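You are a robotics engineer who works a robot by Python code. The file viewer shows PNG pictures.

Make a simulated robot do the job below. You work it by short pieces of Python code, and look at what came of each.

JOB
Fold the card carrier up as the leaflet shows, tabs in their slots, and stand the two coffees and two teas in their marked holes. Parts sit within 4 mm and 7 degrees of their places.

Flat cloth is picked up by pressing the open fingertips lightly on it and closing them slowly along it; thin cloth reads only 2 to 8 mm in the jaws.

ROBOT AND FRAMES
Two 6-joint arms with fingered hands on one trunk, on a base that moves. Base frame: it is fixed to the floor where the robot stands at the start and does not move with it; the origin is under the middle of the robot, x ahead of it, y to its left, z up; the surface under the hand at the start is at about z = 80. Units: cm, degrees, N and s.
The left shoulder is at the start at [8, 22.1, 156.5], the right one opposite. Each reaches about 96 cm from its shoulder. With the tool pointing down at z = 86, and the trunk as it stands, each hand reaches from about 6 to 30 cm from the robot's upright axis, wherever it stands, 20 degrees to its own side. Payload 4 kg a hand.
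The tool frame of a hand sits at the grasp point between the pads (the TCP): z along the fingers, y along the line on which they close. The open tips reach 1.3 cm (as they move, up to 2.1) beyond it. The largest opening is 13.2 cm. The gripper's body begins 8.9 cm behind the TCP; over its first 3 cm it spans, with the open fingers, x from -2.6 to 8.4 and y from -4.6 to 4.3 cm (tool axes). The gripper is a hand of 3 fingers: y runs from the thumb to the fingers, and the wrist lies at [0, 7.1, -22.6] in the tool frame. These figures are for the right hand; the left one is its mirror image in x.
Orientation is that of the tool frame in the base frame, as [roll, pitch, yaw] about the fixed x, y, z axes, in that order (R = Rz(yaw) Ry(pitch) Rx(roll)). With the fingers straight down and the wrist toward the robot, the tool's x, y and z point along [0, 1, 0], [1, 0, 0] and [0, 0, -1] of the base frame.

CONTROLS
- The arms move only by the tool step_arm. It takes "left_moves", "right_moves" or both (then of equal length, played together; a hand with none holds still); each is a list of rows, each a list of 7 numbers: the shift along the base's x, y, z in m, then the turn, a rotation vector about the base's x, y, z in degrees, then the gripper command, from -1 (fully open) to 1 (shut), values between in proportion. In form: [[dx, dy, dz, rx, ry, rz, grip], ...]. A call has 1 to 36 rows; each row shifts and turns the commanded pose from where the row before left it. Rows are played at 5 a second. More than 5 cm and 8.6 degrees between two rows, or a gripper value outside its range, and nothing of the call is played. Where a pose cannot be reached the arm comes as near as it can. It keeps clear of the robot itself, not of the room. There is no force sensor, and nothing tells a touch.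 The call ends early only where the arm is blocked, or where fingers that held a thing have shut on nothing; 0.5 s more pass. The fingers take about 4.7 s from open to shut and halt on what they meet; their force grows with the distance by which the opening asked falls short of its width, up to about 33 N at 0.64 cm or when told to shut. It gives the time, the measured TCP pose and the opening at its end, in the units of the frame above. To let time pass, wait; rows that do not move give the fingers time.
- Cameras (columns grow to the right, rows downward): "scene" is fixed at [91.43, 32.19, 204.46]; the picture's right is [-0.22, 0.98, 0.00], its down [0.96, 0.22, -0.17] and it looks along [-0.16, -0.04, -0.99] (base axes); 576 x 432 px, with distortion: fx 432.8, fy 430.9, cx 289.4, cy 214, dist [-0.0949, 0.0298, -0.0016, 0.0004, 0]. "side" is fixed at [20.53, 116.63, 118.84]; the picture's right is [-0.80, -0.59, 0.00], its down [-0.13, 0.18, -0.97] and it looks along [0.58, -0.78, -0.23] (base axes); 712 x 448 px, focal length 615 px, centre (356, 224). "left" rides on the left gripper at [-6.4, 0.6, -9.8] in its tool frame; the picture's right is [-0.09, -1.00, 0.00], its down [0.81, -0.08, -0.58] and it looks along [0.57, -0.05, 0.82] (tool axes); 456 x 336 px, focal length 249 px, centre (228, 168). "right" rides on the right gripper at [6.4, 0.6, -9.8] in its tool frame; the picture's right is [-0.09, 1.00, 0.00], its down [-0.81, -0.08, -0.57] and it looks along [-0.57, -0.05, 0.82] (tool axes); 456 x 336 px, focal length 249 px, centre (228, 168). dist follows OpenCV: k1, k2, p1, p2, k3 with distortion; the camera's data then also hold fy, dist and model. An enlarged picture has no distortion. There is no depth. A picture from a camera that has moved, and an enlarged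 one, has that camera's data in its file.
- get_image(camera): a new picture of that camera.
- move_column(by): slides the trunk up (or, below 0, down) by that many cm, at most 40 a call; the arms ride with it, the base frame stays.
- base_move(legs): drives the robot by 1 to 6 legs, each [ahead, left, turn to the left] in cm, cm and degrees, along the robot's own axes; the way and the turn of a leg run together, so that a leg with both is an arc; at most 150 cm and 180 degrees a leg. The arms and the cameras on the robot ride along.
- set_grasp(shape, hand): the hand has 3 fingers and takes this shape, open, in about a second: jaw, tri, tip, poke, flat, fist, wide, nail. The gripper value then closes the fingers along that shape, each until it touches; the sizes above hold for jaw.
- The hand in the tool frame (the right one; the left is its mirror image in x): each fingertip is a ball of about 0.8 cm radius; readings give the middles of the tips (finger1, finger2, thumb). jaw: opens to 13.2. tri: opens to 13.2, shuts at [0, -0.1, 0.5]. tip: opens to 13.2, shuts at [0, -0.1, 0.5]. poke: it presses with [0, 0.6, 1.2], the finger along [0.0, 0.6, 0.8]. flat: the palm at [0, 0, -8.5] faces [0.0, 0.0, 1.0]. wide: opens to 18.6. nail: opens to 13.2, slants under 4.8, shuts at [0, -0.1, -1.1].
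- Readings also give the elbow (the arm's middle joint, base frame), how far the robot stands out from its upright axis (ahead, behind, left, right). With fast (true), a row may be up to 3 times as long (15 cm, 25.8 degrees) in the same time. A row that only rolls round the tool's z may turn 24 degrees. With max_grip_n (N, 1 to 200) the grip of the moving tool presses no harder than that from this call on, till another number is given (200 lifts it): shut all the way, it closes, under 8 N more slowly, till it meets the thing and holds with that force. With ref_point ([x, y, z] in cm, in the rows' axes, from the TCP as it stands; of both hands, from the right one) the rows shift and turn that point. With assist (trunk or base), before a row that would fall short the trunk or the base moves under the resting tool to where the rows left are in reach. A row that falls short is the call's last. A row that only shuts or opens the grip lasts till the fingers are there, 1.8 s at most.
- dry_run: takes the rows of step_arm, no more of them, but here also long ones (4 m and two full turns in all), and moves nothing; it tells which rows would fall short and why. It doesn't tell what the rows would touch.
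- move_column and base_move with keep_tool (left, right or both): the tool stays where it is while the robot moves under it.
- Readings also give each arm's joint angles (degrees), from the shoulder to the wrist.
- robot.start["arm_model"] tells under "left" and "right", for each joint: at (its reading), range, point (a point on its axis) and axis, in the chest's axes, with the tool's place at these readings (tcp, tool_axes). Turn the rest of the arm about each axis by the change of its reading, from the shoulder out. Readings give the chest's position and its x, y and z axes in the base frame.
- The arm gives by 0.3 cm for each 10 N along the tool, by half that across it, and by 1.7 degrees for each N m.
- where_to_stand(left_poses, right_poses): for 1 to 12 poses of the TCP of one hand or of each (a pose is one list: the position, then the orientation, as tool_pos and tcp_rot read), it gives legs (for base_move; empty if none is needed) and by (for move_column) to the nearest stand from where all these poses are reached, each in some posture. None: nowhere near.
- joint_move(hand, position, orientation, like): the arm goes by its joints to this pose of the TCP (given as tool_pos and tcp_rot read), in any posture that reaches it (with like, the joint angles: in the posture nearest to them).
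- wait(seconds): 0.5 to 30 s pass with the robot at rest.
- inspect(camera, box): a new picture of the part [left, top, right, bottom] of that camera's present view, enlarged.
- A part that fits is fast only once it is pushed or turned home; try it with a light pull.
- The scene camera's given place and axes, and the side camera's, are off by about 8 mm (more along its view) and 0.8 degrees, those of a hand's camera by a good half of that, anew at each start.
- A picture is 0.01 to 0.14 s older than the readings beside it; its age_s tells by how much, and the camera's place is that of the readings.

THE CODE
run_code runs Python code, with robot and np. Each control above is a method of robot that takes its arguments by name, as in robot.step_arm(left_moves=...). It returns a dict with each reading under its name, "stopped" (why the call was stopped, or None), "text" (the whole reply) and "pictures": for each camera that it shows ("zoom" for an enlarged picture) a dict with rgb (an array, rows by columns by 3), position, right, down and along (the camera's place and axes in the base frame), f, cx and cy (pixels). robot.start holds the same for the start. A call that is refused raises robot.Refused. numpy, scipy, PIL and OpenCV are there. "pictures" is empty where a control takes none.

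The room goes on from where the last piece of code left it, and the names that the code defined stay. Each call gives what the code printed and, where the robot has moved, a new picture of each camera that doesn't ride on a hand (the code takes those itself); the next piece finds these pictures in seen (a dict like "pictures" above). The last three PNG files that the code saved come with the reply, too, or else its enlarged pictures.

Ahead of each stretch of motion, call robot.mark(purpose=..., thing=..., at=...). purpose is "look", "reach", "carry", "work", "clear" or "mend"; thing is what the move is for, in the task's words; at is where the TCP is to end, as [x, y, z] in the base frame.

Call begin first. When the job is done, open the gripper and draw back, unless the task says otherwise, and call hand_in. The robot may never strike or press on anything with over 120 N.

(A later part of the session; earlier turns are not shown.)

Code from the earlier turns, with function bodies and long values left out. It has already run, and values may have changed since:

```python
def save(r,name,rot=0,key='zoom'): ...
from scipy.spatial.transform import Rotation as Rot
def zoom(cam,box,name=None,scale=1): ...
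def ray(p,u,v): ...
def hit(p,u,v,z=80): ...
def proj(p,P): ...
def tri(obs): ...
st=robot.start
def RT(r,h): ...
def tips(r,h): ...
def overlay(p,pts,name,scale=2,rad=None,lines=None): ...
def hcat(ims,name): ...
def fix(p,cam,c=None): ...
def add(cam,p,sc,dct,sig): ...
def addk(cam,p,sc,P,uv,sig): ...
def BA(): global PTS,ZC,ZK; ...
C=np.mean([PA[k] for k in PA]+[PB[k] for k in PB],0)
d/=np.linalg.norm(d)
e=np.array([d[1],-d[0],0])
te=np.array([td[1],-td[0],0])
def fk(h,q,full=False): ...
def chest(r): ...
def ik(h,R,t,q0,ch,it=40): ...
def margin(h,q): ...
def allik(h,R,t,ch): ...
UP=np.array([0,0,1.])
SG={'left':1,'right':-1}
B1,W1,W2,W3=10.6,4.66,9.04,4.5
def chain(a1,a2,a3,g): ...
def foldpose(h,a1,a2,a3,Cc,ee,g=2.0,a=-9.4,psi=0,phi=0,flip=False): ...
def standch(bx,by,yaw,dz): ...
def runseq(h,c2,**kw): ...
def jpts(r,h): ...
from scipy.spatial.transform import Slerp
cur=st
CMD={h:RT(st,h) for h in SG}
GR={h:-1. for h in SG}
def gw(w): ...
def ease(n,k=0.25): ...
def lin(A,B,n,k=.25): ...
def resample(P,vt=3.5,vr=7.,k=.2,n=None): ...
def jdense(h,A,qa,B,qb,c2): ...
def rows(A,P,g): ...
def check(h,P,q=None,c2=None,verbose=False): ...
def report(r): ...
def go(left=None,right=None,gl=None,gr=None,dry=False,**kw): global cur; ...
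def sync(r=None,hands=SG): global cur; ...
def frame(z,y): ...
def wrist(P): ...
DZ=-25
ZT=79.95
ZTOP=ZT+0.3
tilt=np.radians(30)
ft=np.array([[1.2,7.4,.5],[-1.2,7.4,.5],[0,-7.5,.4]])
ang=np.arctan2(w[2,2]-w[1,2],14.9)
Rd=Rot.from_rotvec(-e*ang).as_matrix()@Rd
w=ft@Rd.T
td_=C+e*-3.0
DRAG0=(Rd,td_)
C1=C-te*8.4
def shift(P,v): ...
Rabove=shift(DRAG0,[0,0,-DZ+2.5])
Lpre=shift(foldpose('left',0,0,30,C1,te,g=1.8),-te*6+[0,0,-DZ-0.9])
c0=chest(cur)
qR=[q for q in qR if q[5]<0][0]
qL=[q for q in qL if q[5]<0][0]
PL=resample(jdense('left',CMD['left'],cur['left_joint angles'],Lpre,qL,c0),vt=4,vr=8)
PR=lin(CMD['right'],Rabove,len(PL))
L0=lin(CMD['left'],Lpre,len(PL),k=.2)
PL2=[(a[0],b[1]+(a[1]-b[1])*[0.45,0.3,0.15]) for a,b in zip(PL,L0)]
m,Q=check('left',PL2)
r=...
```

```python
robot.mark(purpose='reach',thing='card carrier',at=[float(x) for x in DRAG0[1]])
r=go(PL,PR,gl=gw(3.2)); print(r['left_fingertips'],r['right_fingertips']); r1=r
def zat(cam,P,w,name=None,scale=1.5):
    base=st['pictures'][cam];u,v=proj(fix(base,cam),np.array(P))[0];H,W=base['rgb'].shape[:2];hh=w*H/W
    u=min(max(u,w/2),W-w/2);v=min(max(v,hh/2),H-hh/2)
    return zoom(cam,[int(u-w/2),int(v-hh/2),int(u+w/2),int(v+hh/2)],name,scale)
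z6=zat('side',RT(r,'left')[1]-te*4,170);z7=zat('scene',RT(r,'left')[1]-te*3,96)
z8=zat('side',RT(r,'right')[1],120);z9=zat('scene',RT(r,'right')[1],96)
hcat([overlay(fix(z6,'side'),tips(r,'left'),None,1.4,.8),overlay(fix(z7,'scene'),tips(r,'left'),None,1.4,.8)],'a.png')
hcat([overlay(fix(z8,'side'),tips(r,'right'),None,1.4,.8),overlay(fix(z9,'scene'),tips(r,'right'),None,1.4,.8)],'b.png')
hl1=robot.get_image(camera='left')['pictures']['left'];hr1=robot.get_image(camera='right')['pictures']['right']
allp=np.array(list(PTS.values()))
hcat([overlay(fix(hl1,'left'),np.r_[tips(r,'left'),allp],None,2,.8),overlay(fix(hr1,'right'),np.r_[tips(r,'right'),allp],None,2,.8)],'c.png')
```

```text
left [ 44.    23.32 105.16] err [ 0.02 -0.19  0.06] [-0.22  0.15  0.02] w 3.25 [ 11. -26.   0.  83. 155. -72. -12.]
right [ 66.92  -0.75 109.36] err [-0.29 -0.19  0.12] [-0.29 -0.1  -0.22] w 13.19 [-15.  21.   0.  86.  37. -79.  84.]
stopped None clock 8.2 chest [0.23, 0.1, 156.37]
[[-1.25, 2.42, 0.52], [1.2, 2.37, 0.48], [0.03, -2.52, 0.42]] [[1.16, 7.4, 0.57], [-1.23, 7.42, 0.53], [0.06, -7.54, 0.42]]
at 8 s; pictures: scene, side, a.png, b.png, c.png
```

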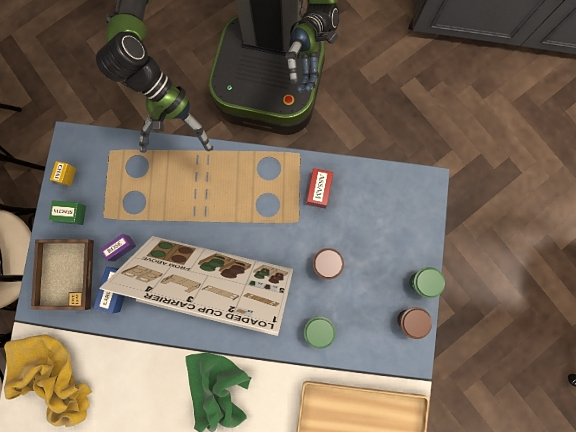

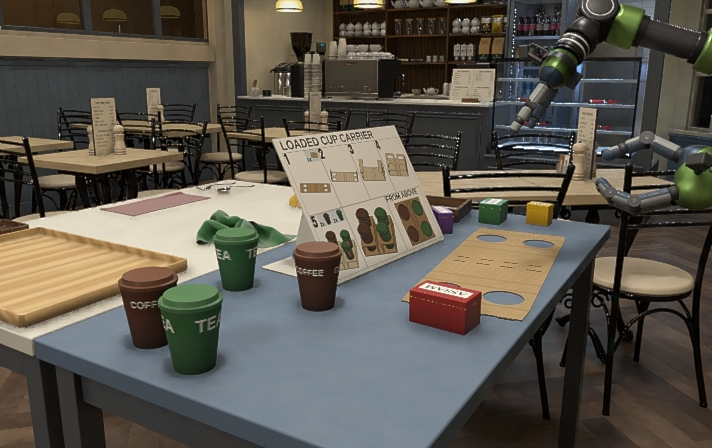

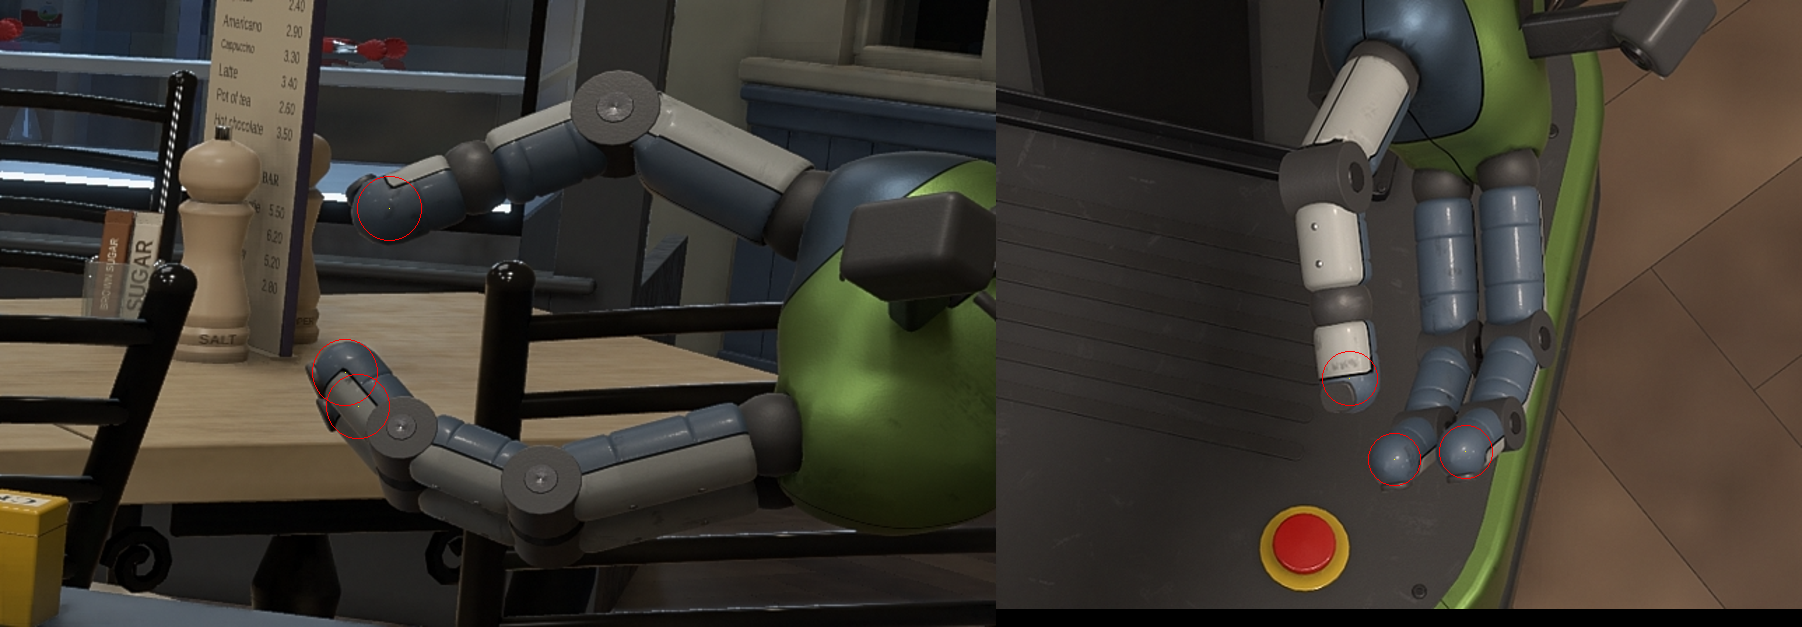

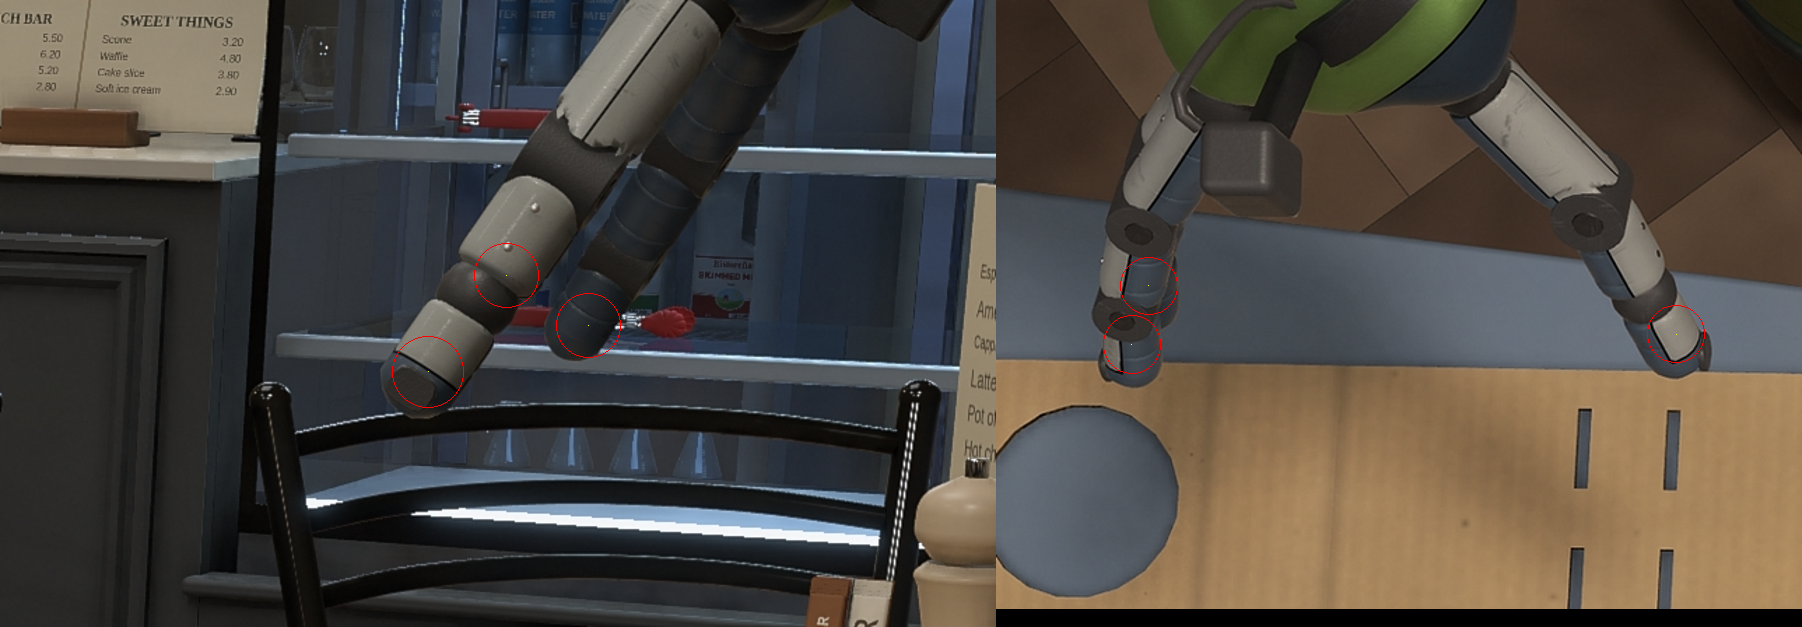

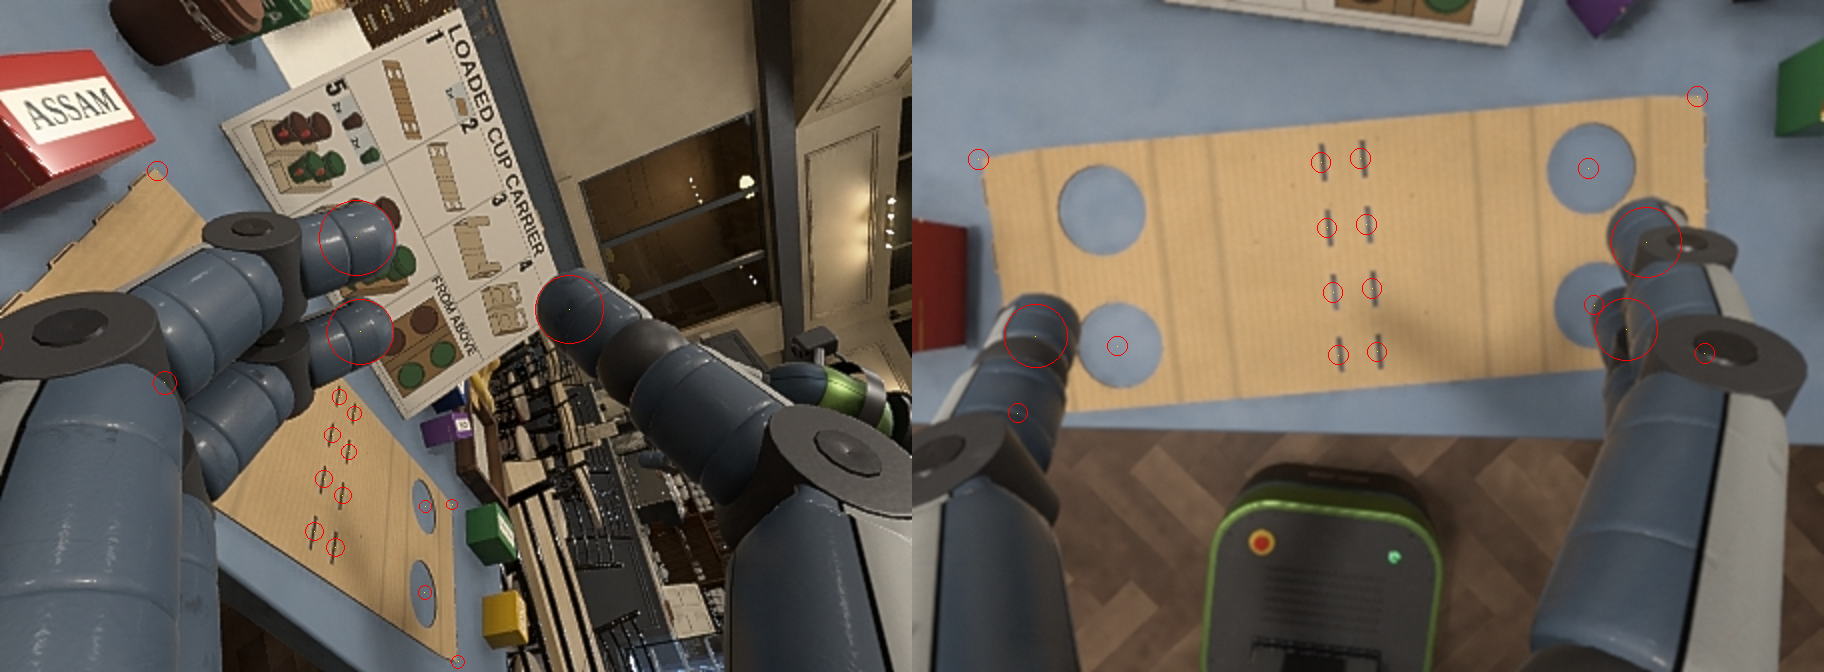

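```python
tl,tr=tips(r1,'left'),tips(r1,'right')
for P,uv in zip(tl,[(357,239),(360,331),(572,304)]): addk('left',hl1,2,P,uv,3)
add('left',hl1,2,{'cBendF':(154,168),'cAendN':(457,661),'cAendF':(452,503),'cAh1':(424,593),'cAh2':(424,506),'cBs1':(313,532),'cAs1':(334,547),'cBs4':(338,396),'cAs4':(353,413)},3)
add('right',hr1,2,{k:(u-912,v) for k,(u,v) in {'cBendF':(981,159),'cAendF':(1703,96),'cAh2':(1591,168),'cBh1':(1120,345),'cBs1':(1341,355),'cBs2':(1335,292),'cBs3':(1329,228),'cBs4':(1323,162),'cAs1':(1380,352),'cAs2':(1374,288),'cAs3':(1369,224),'cAs4':(1363,158)}.items()},3)
addk('scene',z7,1.4,tl[0],(1463-996,448),6);addk('scene',z7,1.4,tl[1],(1394-996,459),6)
addk('side',z6,1.4,tl[0],(344,372),6);addk('side',z6,1.4,tl[2],(386,210),6)
addk('side',z8,1.4,tr[2],(418,380),8);addk('side',z8,1.4,tr[1],(577,329),8)
addk('scene',z9,1.4,tr[0],(1132-996,358),8);addk('scene',z9,1.4,tr[2],(1675-996,348),8)
s=BA()
robot.mark(purpose='reach',thing='card carrier',at=[float(x) for x in DRAG0[1]])
r=robot.move_column(by=DZ);cur=r
for h in SG: CMD[h]=shift(CMD[h],[0,0,DZ])
report(r);print(tips(r,'right'))
hr2=robot.get_image(camera='right')['pictures']['right'];allp=np.array(list(PTS.values()))
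overlay(fix(hr2,'right'),np.r_[tips(r,'right'),allp],'a.png',2.5,.8)
z8=zat('side',RT(r,'right')[1],120);z9=zat('scene',RT(r,'right')[1],96)
hcat([overlay(fix(z8,'side'),tips(r,'right'),None,1.4,.8),overlay(fix(z9,'scene'),tips(r,'right'),None,1.4,.8)],'b.png')
```

```text
scene [ 0.18  0.16 -0.11 -0.8  -0.41 -0.07] [0.35 0.39 0.17 0.19 0.15 0.07]
side [-0.45  0.09 -0.13 -0.7   0.15 -0.3 ] [0.13 0.11 0.23 0.06 0.06 0.11]
left [-0.23  0.16  0.8  -0.49  0.27 -0.31] [0.05 0.05 0.08 0.13 0.15 0.19]
right [ 0.97 -0.01 -0.33 -0.51 -0.07  0.16] [0.09 0.08 0.09 0.13 0.14 0.15]
card top 80.1646914816914 0.07898205792541385 cup top 90.49014529250425 rms 0.4434303506557227 2.5192583251463594
left [43.92 23.47 80.37] err [-0.06 -0.04  0.27] [0.08 0.18 0.02] w 3.25 [ 12. -27.   0.  84. 155. -72. -12.]
right [66.91 -0.68 84.53] err [-0.3  -0.12  0.29] [-0.29 -0.1  -0.22] w 13.19 [-15.  21.   0.  87.  36. -79.  84.]
stopped None clock 11.7 chest [0.14, 0.04, 131.4]
[[69.65 -7.66 85.  ]
 [67.61 -8.15 83.84]
 [65.67  6.73 83.81]]
at 12 s; pictures: scene, side, a.png, b.png
```

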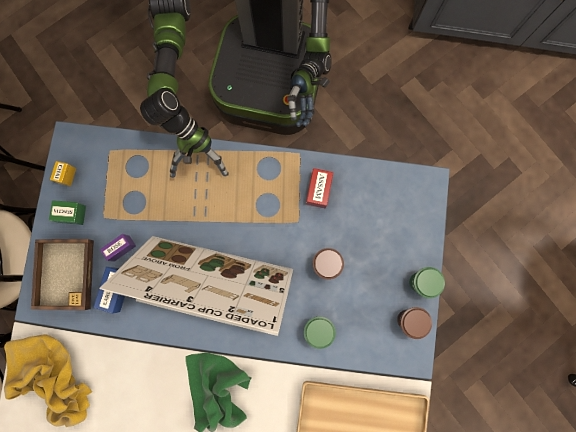

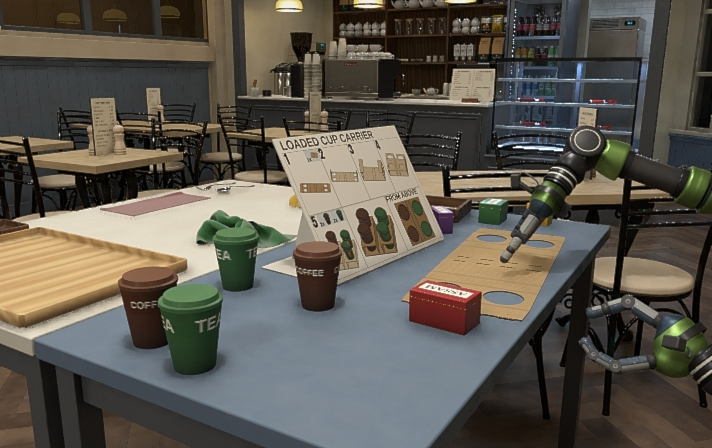

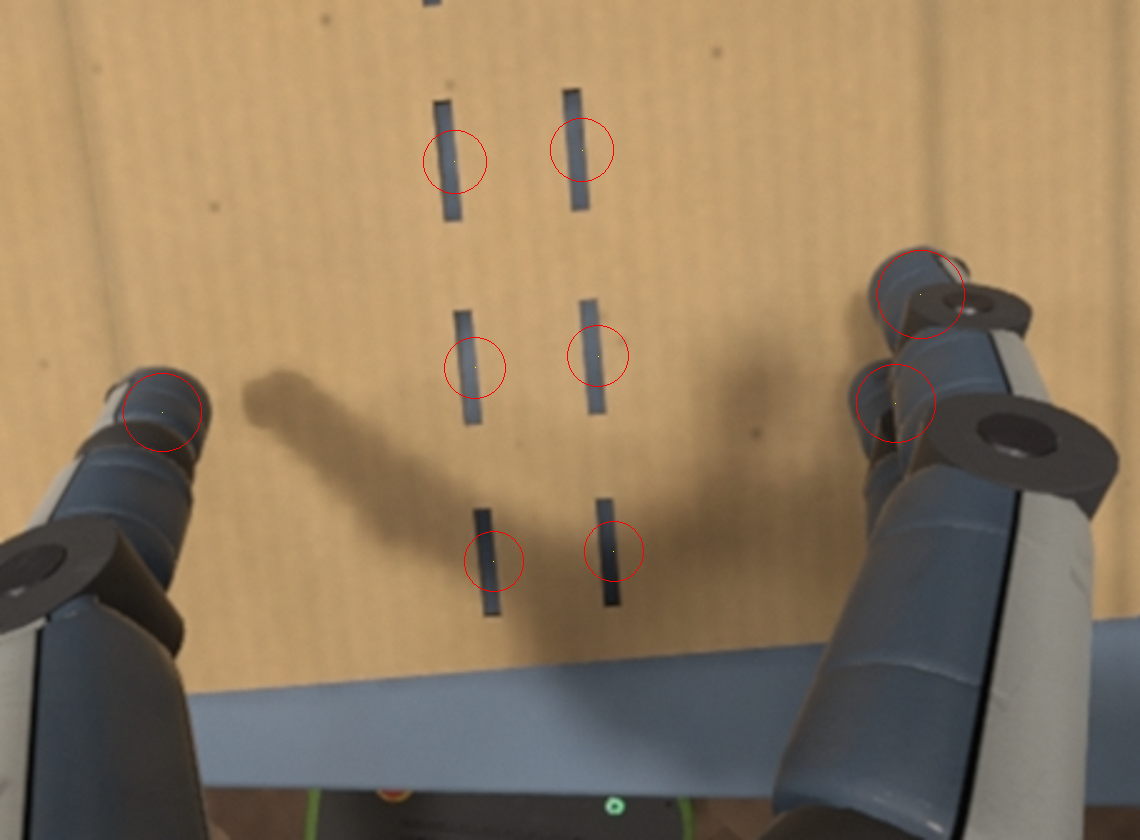

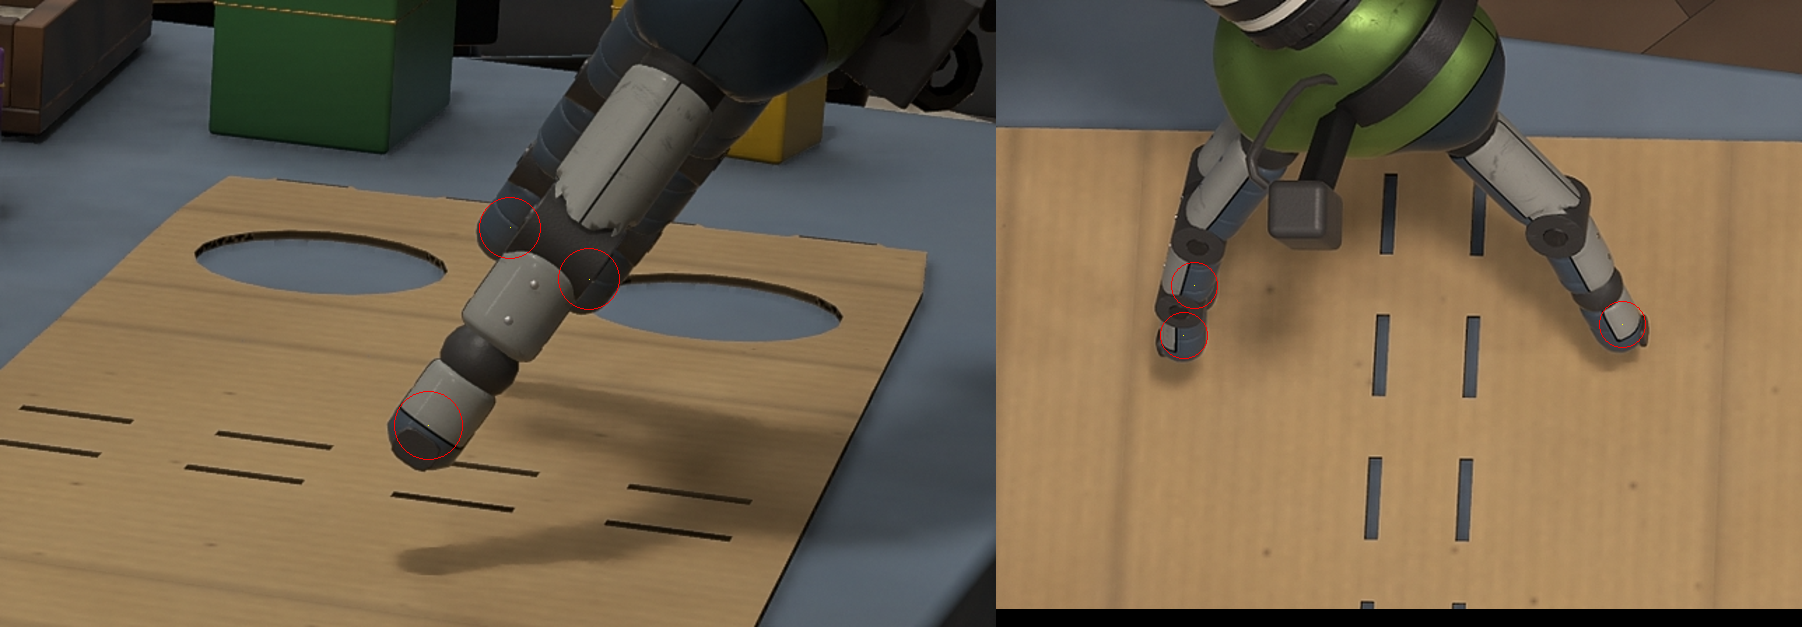

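```python
sync()
T=shift(CMD['right'],[0,0,-3.0])
robot.mark(purpose='reach',thing='card carrier',at=[float(x) for x in T[1]])
r=go(right=lin(CMD['right'],T,5,k=.4));print(tips(r,'right'),r['right_fingertips'])
z8=zat('side',RT(r,'right')[1],120)
hr3=robot.get_image(camera='right')['pictures']['right']
hcat([overlay(fix(z8,'side'),None,None,1.4,.8),overlay(fix(hr3,'right'),allp,None,2,.8)],'b.png')
```

```text
left [43.65 23.28 80.24] err [-0.27 -0.19 -0.13] [0. 0. 0.] w 3.25 [ 12. -27.   0.  83. 155. -72. -12.]
right [67.12 -0.66 81.79] err [0.21 0.02 0.26] [ 0.36 -0.02  0.  ] w 13.19 [-15.  20.   0.  83.  38. -75.  81.]
stopped None clock 13.1 chest [0.18, -0.02, 131.45]
[[69.86 -7.64 82.21]
 [67.83 -8.13 81.05]
 [65.88  6.76 81.12]] [[1.16, 7.4, 0.57], [-1.23, 7.42, 0.53], [0.06, -7.54, 0.42]]
at 13 s; pictures: scene, side, b.png
```

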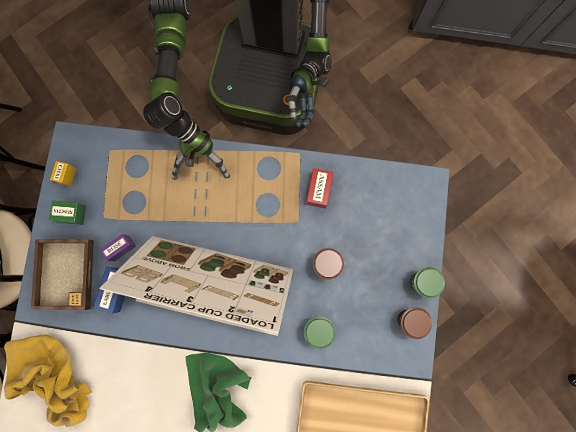

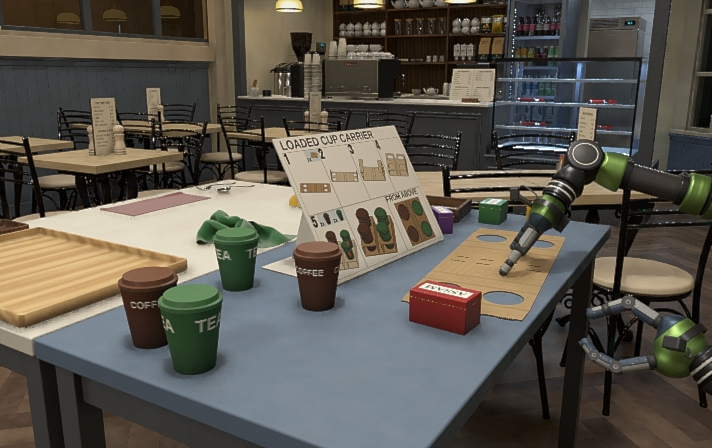

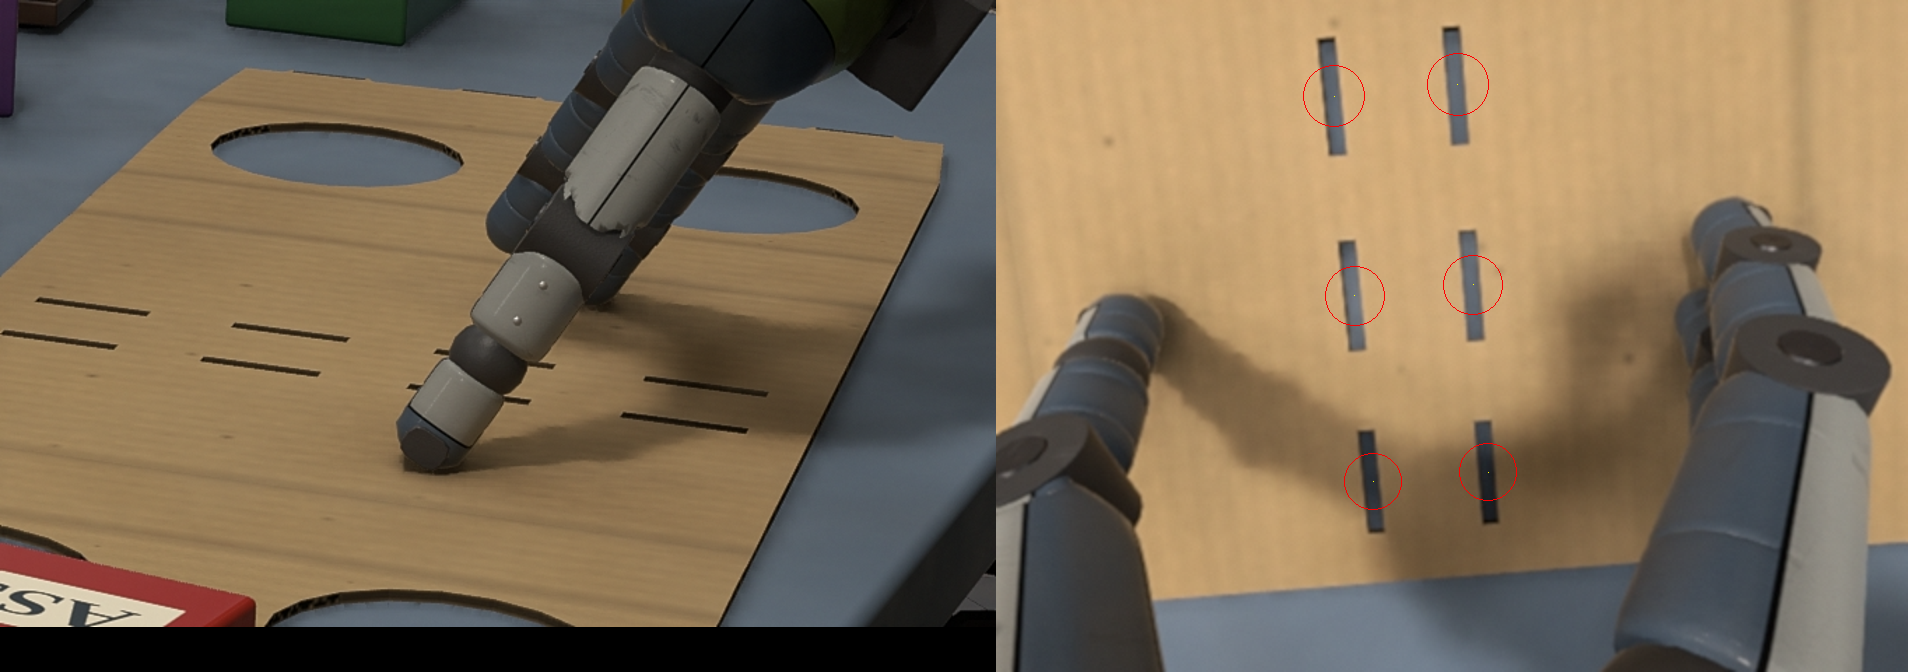

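```python
A=CMD['right'];P=[]
for s_ in ease(12,.3):
    Rz=Rot.from_euler('z',-6.24*s_,degrees=True).as_matrix()
    P.append((Rz@A[0],C+Rz@(A[1]-C)-te*8.0*s_))
robot.mark(purpose='work',thing='card carrier',at=[float(x) for x in P[-1][1]])
r=go(right=P);print(tips(r,'right'))
def cardlines(Cc,ee,aL=(0,0,0),aR=(0,0,0),zoff=0.15):
    dd=np.cross(UP,ee);Ls=[]
    for sg,aa in ((1,aL),(-1,aR)):
        Pp,_=chain(*aa,W3);Pp=np.r_[[[0,0]],Pp];hw=[10.75]*4+[10.36]
        W=[Cc+dd*sg*p[0]+UP*(p[1]+zoff) for p in Pp]
        for k in (1,-1): Ls.append([w+ee*k*x for w,x in zip(W,hw)])
        for w,x in list(zip(W,hw))[1:]: Ls.append([w-ee*x,w+ee*x])
        for a in (-7.83,-2.61,2.61,7.83): Ls.append([Cc+dd*sg*1.62+ee*(a+k*1.5)+UP*.15 for k in (-1,1)])
    return Ls
C1=C-te*8.0;C1[2]=80.1
zz=zat('scene',C1,230);overlay(fix(zz,'scene'),None,'a.png',2.5,lines=cardlines(C1,te))
```

```text
left [43.68 23.29 80.22] err [-0.24 -0.18 -0.15] [0.  0.  0.1] w 3.25 [ 12. -26.   0.  83. 155. -72. -12.]
right [59.03 -0.94 81.74] err [0.14 0.15 0.21] [ 0.65 -0.33 -0.11] w 13.2 [-19.   8.   0. 100.  32. -73.  92.]
stopped None clock 16.1 chest [0.15, -0.01, 131.44]
[[60.97 -8.19 82.14]
 [58.91 -8.44 80.96]
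 [58.6   6.5  81.02]]
at 16 s; pictures: scene, side, a.png
```

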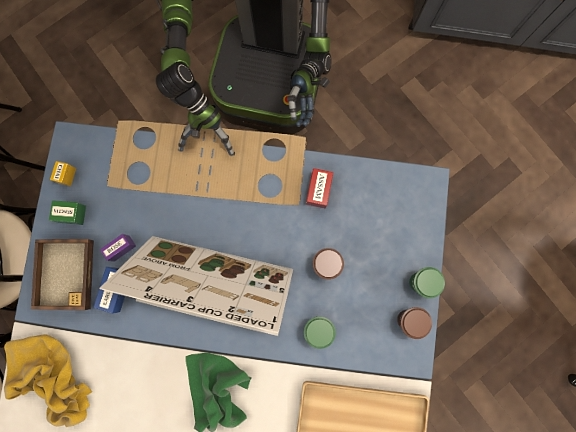

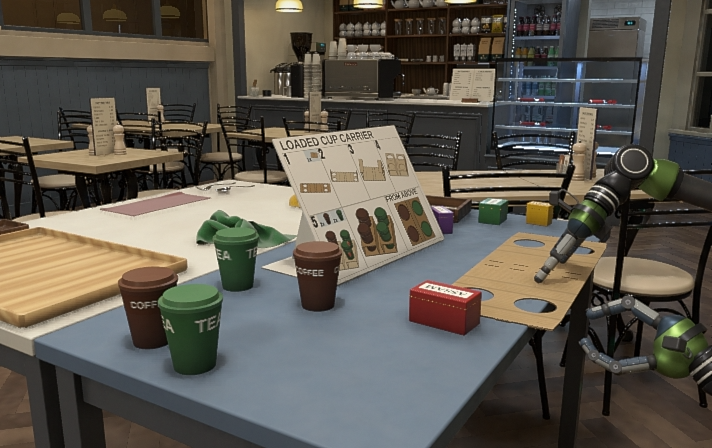

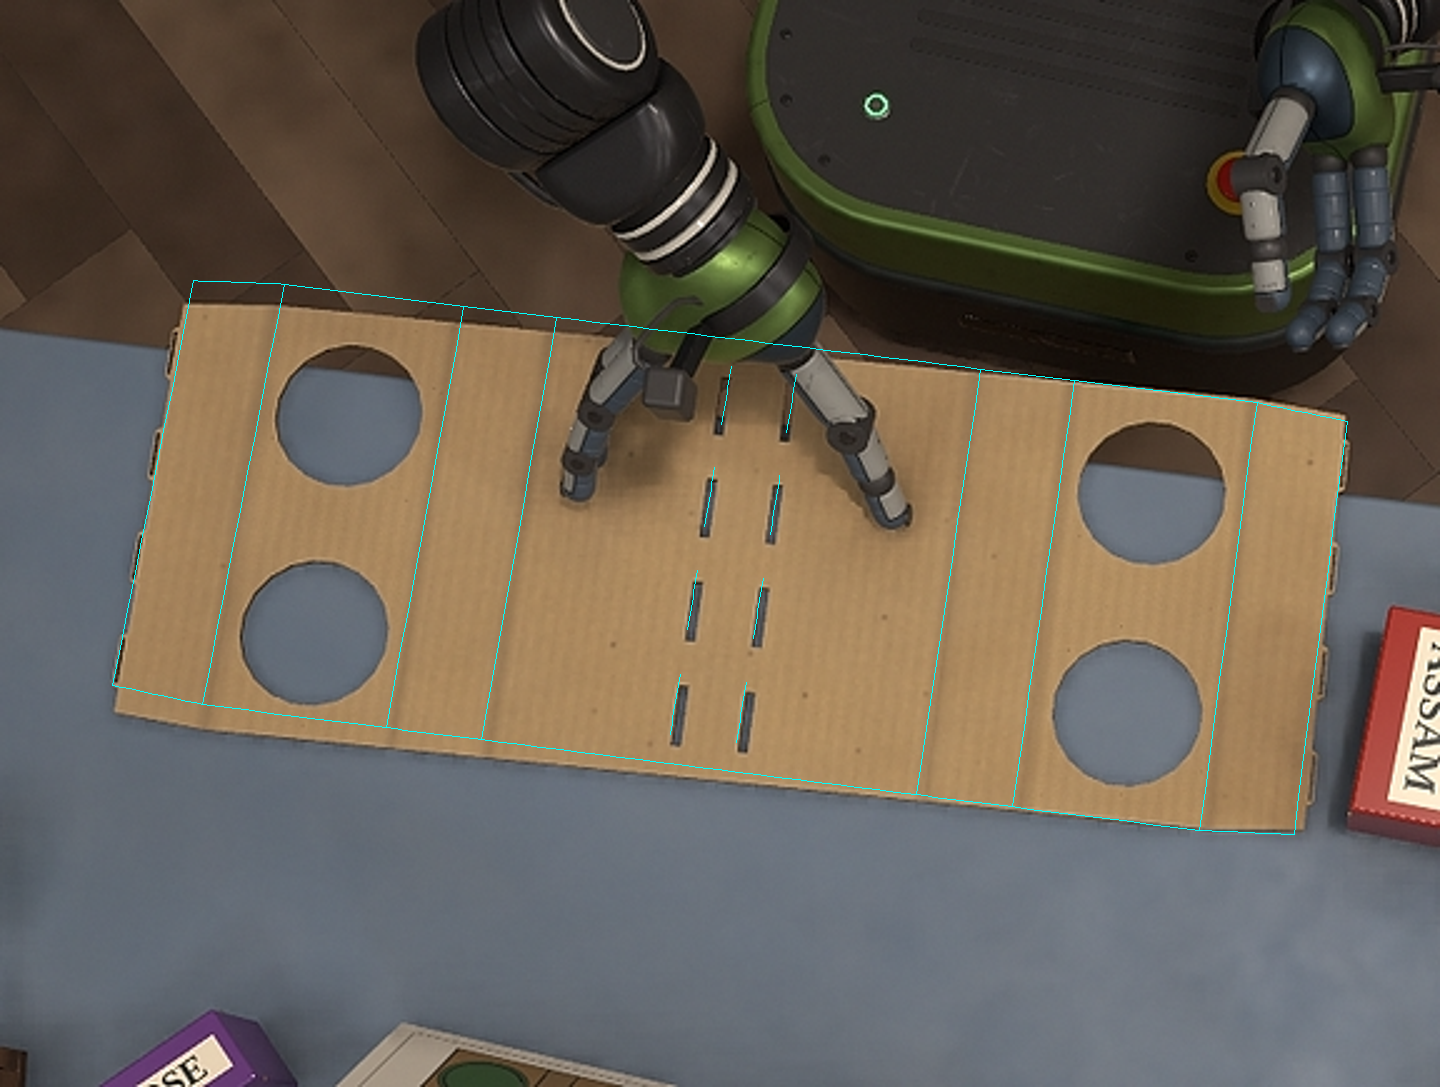

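```python
A=CMD['right'];P=[]
for s_ in ease(4,.3):
    Rz=Rot.from_euler('z',-1.5*s_,degrees=True).as_matrix()
    P.append((Rz@A[0],C1+Rz@(A[1]-C1)-te*0.75*s_))
robot.mark(purpose='work',thing='card carrier',at=[float(x) for x in P[-1][1]])
r=go(right=P);print(tips(r,'right'))
zz=zat('scene',C1,230);overlay(fix(zz,'scene'),None,'a.png',2.5,lines=cardlines(C1,te))
hl=robot.get_image(camera='left')['pictures']['left'];hr=robot.get_image(camera='right')['pictures']['right']
hcat([overlay(fix(hl,'left'),tips(r,'left'),None,2,.8,lines=cardlines(C1,te)),overlay(fix(hr,'right'),None,None,2,.8,lines=cardlines(C1,te))],'b.png')
```

```text
left [43.68 23.31 80.21] err [-0.24 -0.16 -0.16] [-0.2  -0.02  0.  ] w 3.25 [ 12. -26.   0.  83. 155. -72. -12.]
right [58.28 -1.   81.7 ] err [0.15 0.07 0.17] [ 0.64 -0.34  0.29] w 13.12 [-20.   6.   0. 101.  31. -72.  94.]
stopped None clock 17.4 chest [0.16, 0.02, 131.44]
[[60.09 -8.28 82.1 ]
 [58.01 -8.49 80.92]
 [57.99  6.46 81.06]]
at 17 s; pictures: scene, side, a.png, b.png
```

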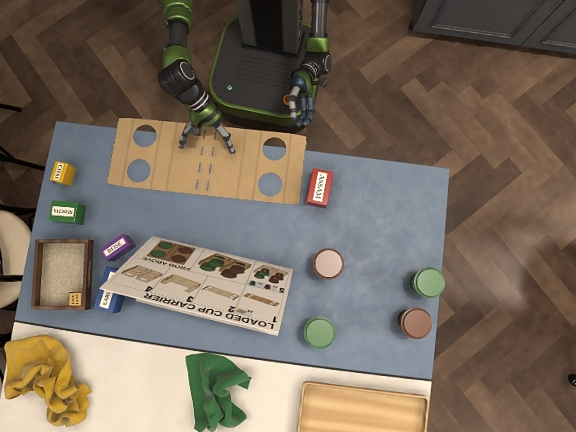

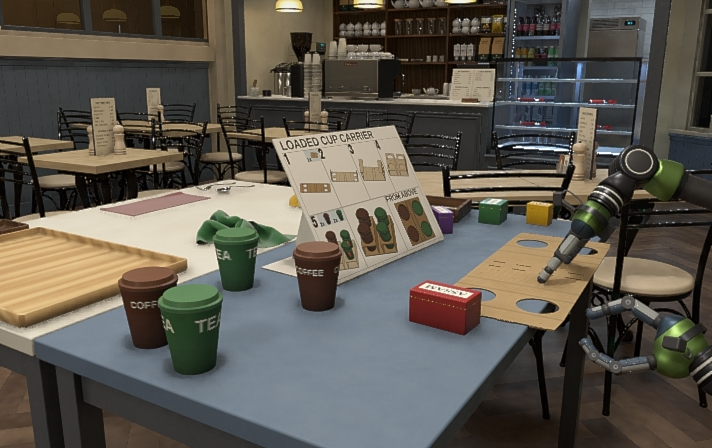

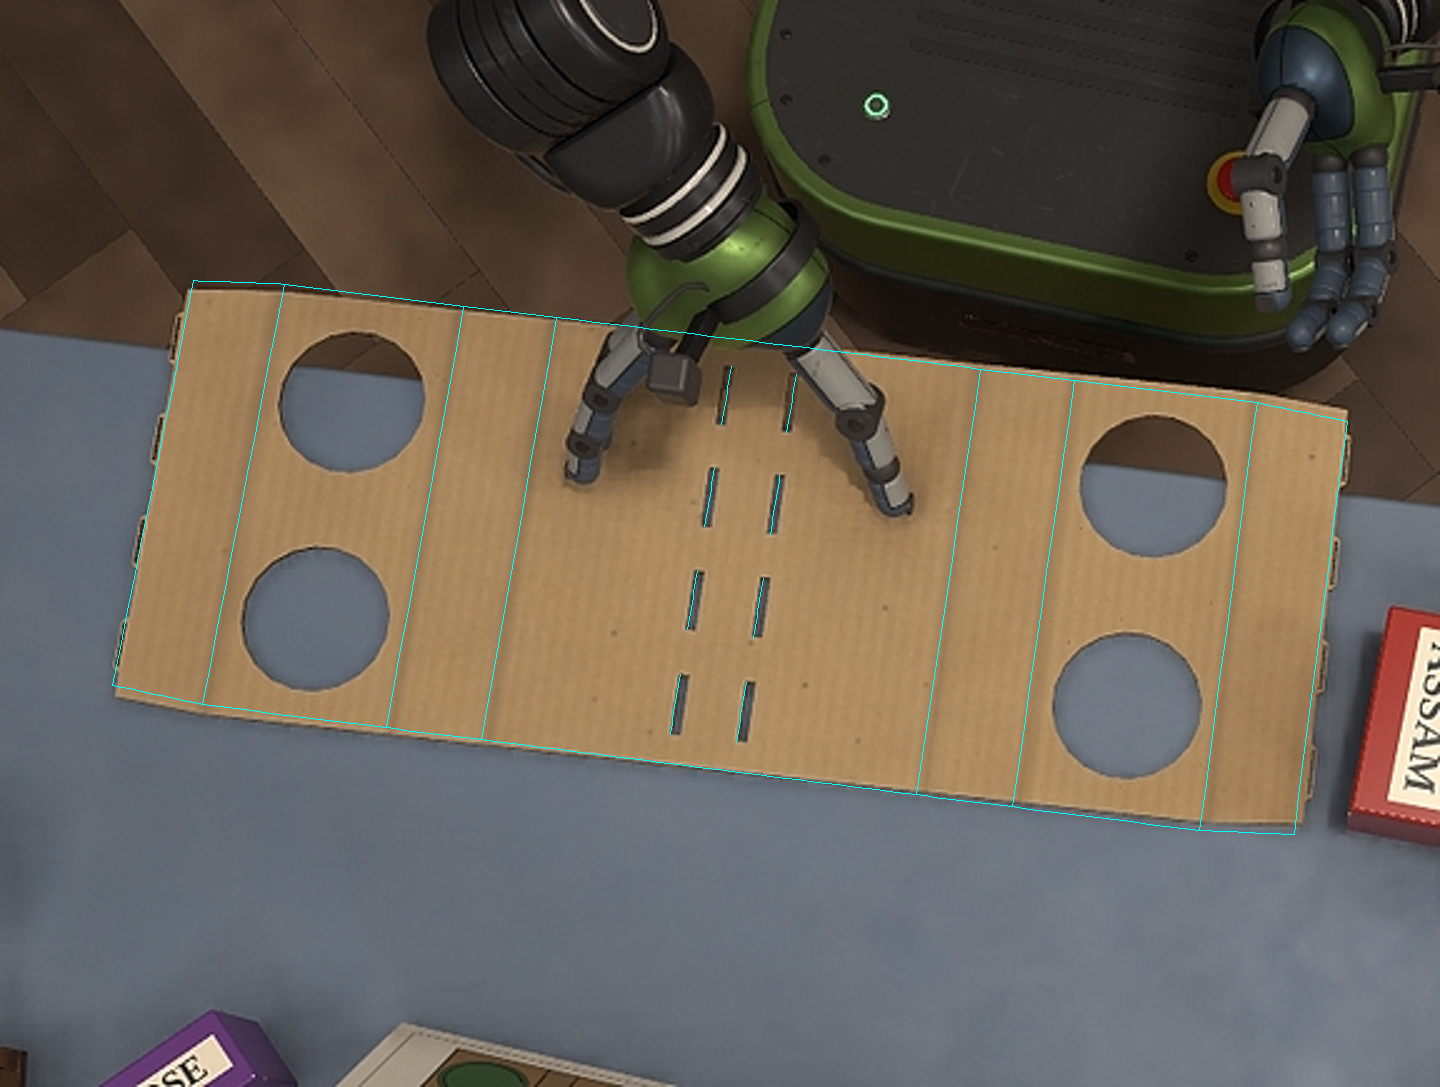

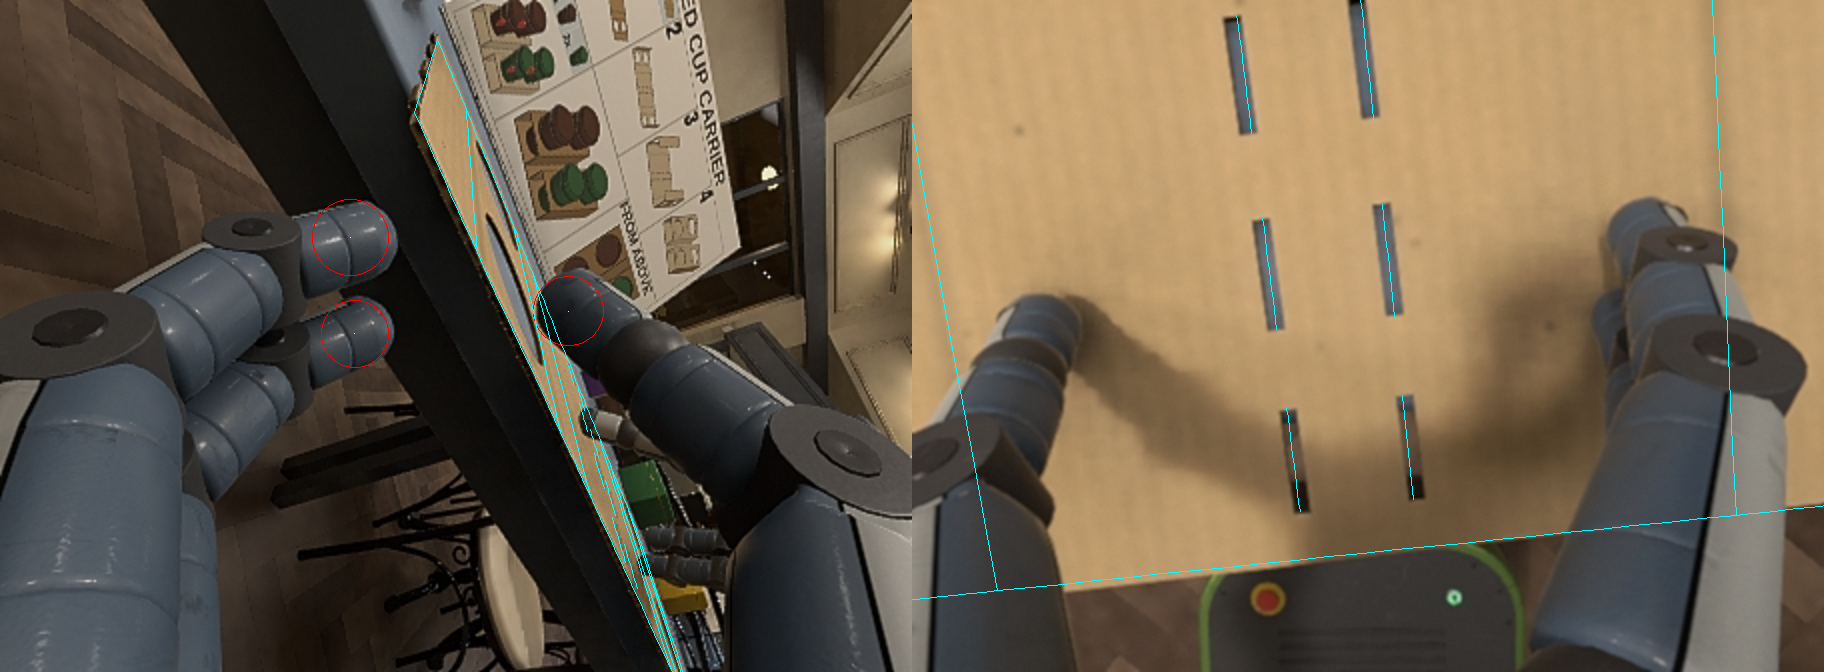

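```python
q=fix(zz,'scene');K=np.array([hit(q,u/2.5,v/2.5,80.22) for u,v in [(188,290),(115,696),(1347,409),(1302,823)]])
C1=K.mean(0);C1[2]=80.08;d1=(K[2]+K[3]-K[0]-K[1]);d1/=np.linalg.norm(d1);e1=np.cross(d1,UP);print(C1,np.degrees(np.arctan2(e1[1],e1[0])),(K-PTS['tNR'])@te)
KW={'left':dict(g=1.85,a=-9.6,psi=0),'right':dict(g=1.85,a=-9.9,psi=10)}
def FP(h,a1,a2,a3): return foldpose(h,a1,a2,a3,C1,e1,**KW[h])
sync(hands=['left'])
G=FP('left',0,0,30);Gl=shift(G,[0,0,-1.15])
P=resample([CMD['left'],shift(Gl,-e1*3),Gl],vt=1.3,k=.3)
print(check('left',P+[G])[0],len(P))
robot.mark(purpose='reach',thing='left end panel of the card carrier',at=[float(x) for x in G[1]])
r=go(left=P)
def card_coords(P): 
    P=np.atleast_2d(P)-C1; return np.stack([P@e1,P@d1,P[:,2]],1)
print(card_coords(tips(r,'left')))
def views(h,aL=(0,0,0),aR=(0,0,0),name='a.png',w=96):
    t=RT(cur,h)[1];L=cardlines(C1,e1,aL,aR,0)
    V={'scene':fix(zat('scene',t+e1*4,w),'scene'),'side':fix(zat('side',t+e1*3,w*1.5),'side'),h:fix(robot.get_image(camera=h)['pictures'][h],h)}
    hcat([overlay(V['scene'],tips(cur,h),None,1.4,.8,L),overlay(V['side'],tips(cur,h),None,1.4,.8,L)],name)
    overlay(V[h],None,'h_'+name,2.5,.8,L)
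    return V
V=views('left')
```

```text
[62.11 -0.68 80.08] 6.597368909117613 [-3.11 17.61 -4.25 16.51]
6.158923891538677 7
left [49.7  24.05 79.91] err [0.1  0.1  0.06] [ 0.08  0.18 -0.4 ] w 3.25 [  9. -19.   0.  78. 158. -69. -14.]
right [58.26 -1.05 81.78] err [0.13 0.02 0.25] [ 0.64 -0.34  0.09] w 13.18 [-20.   6.   0. 102.  31. -72.  94.]
stopped None clock 19.4 chest [0.19, 0.01, 131.44]
[[-8.96 28.28 -1.64]
 [-9.02 26.14 -2.82]
 [-9.07 24.7   1.99]]
at 19 s; pictures: scene, side, a.png, h_a.png
```

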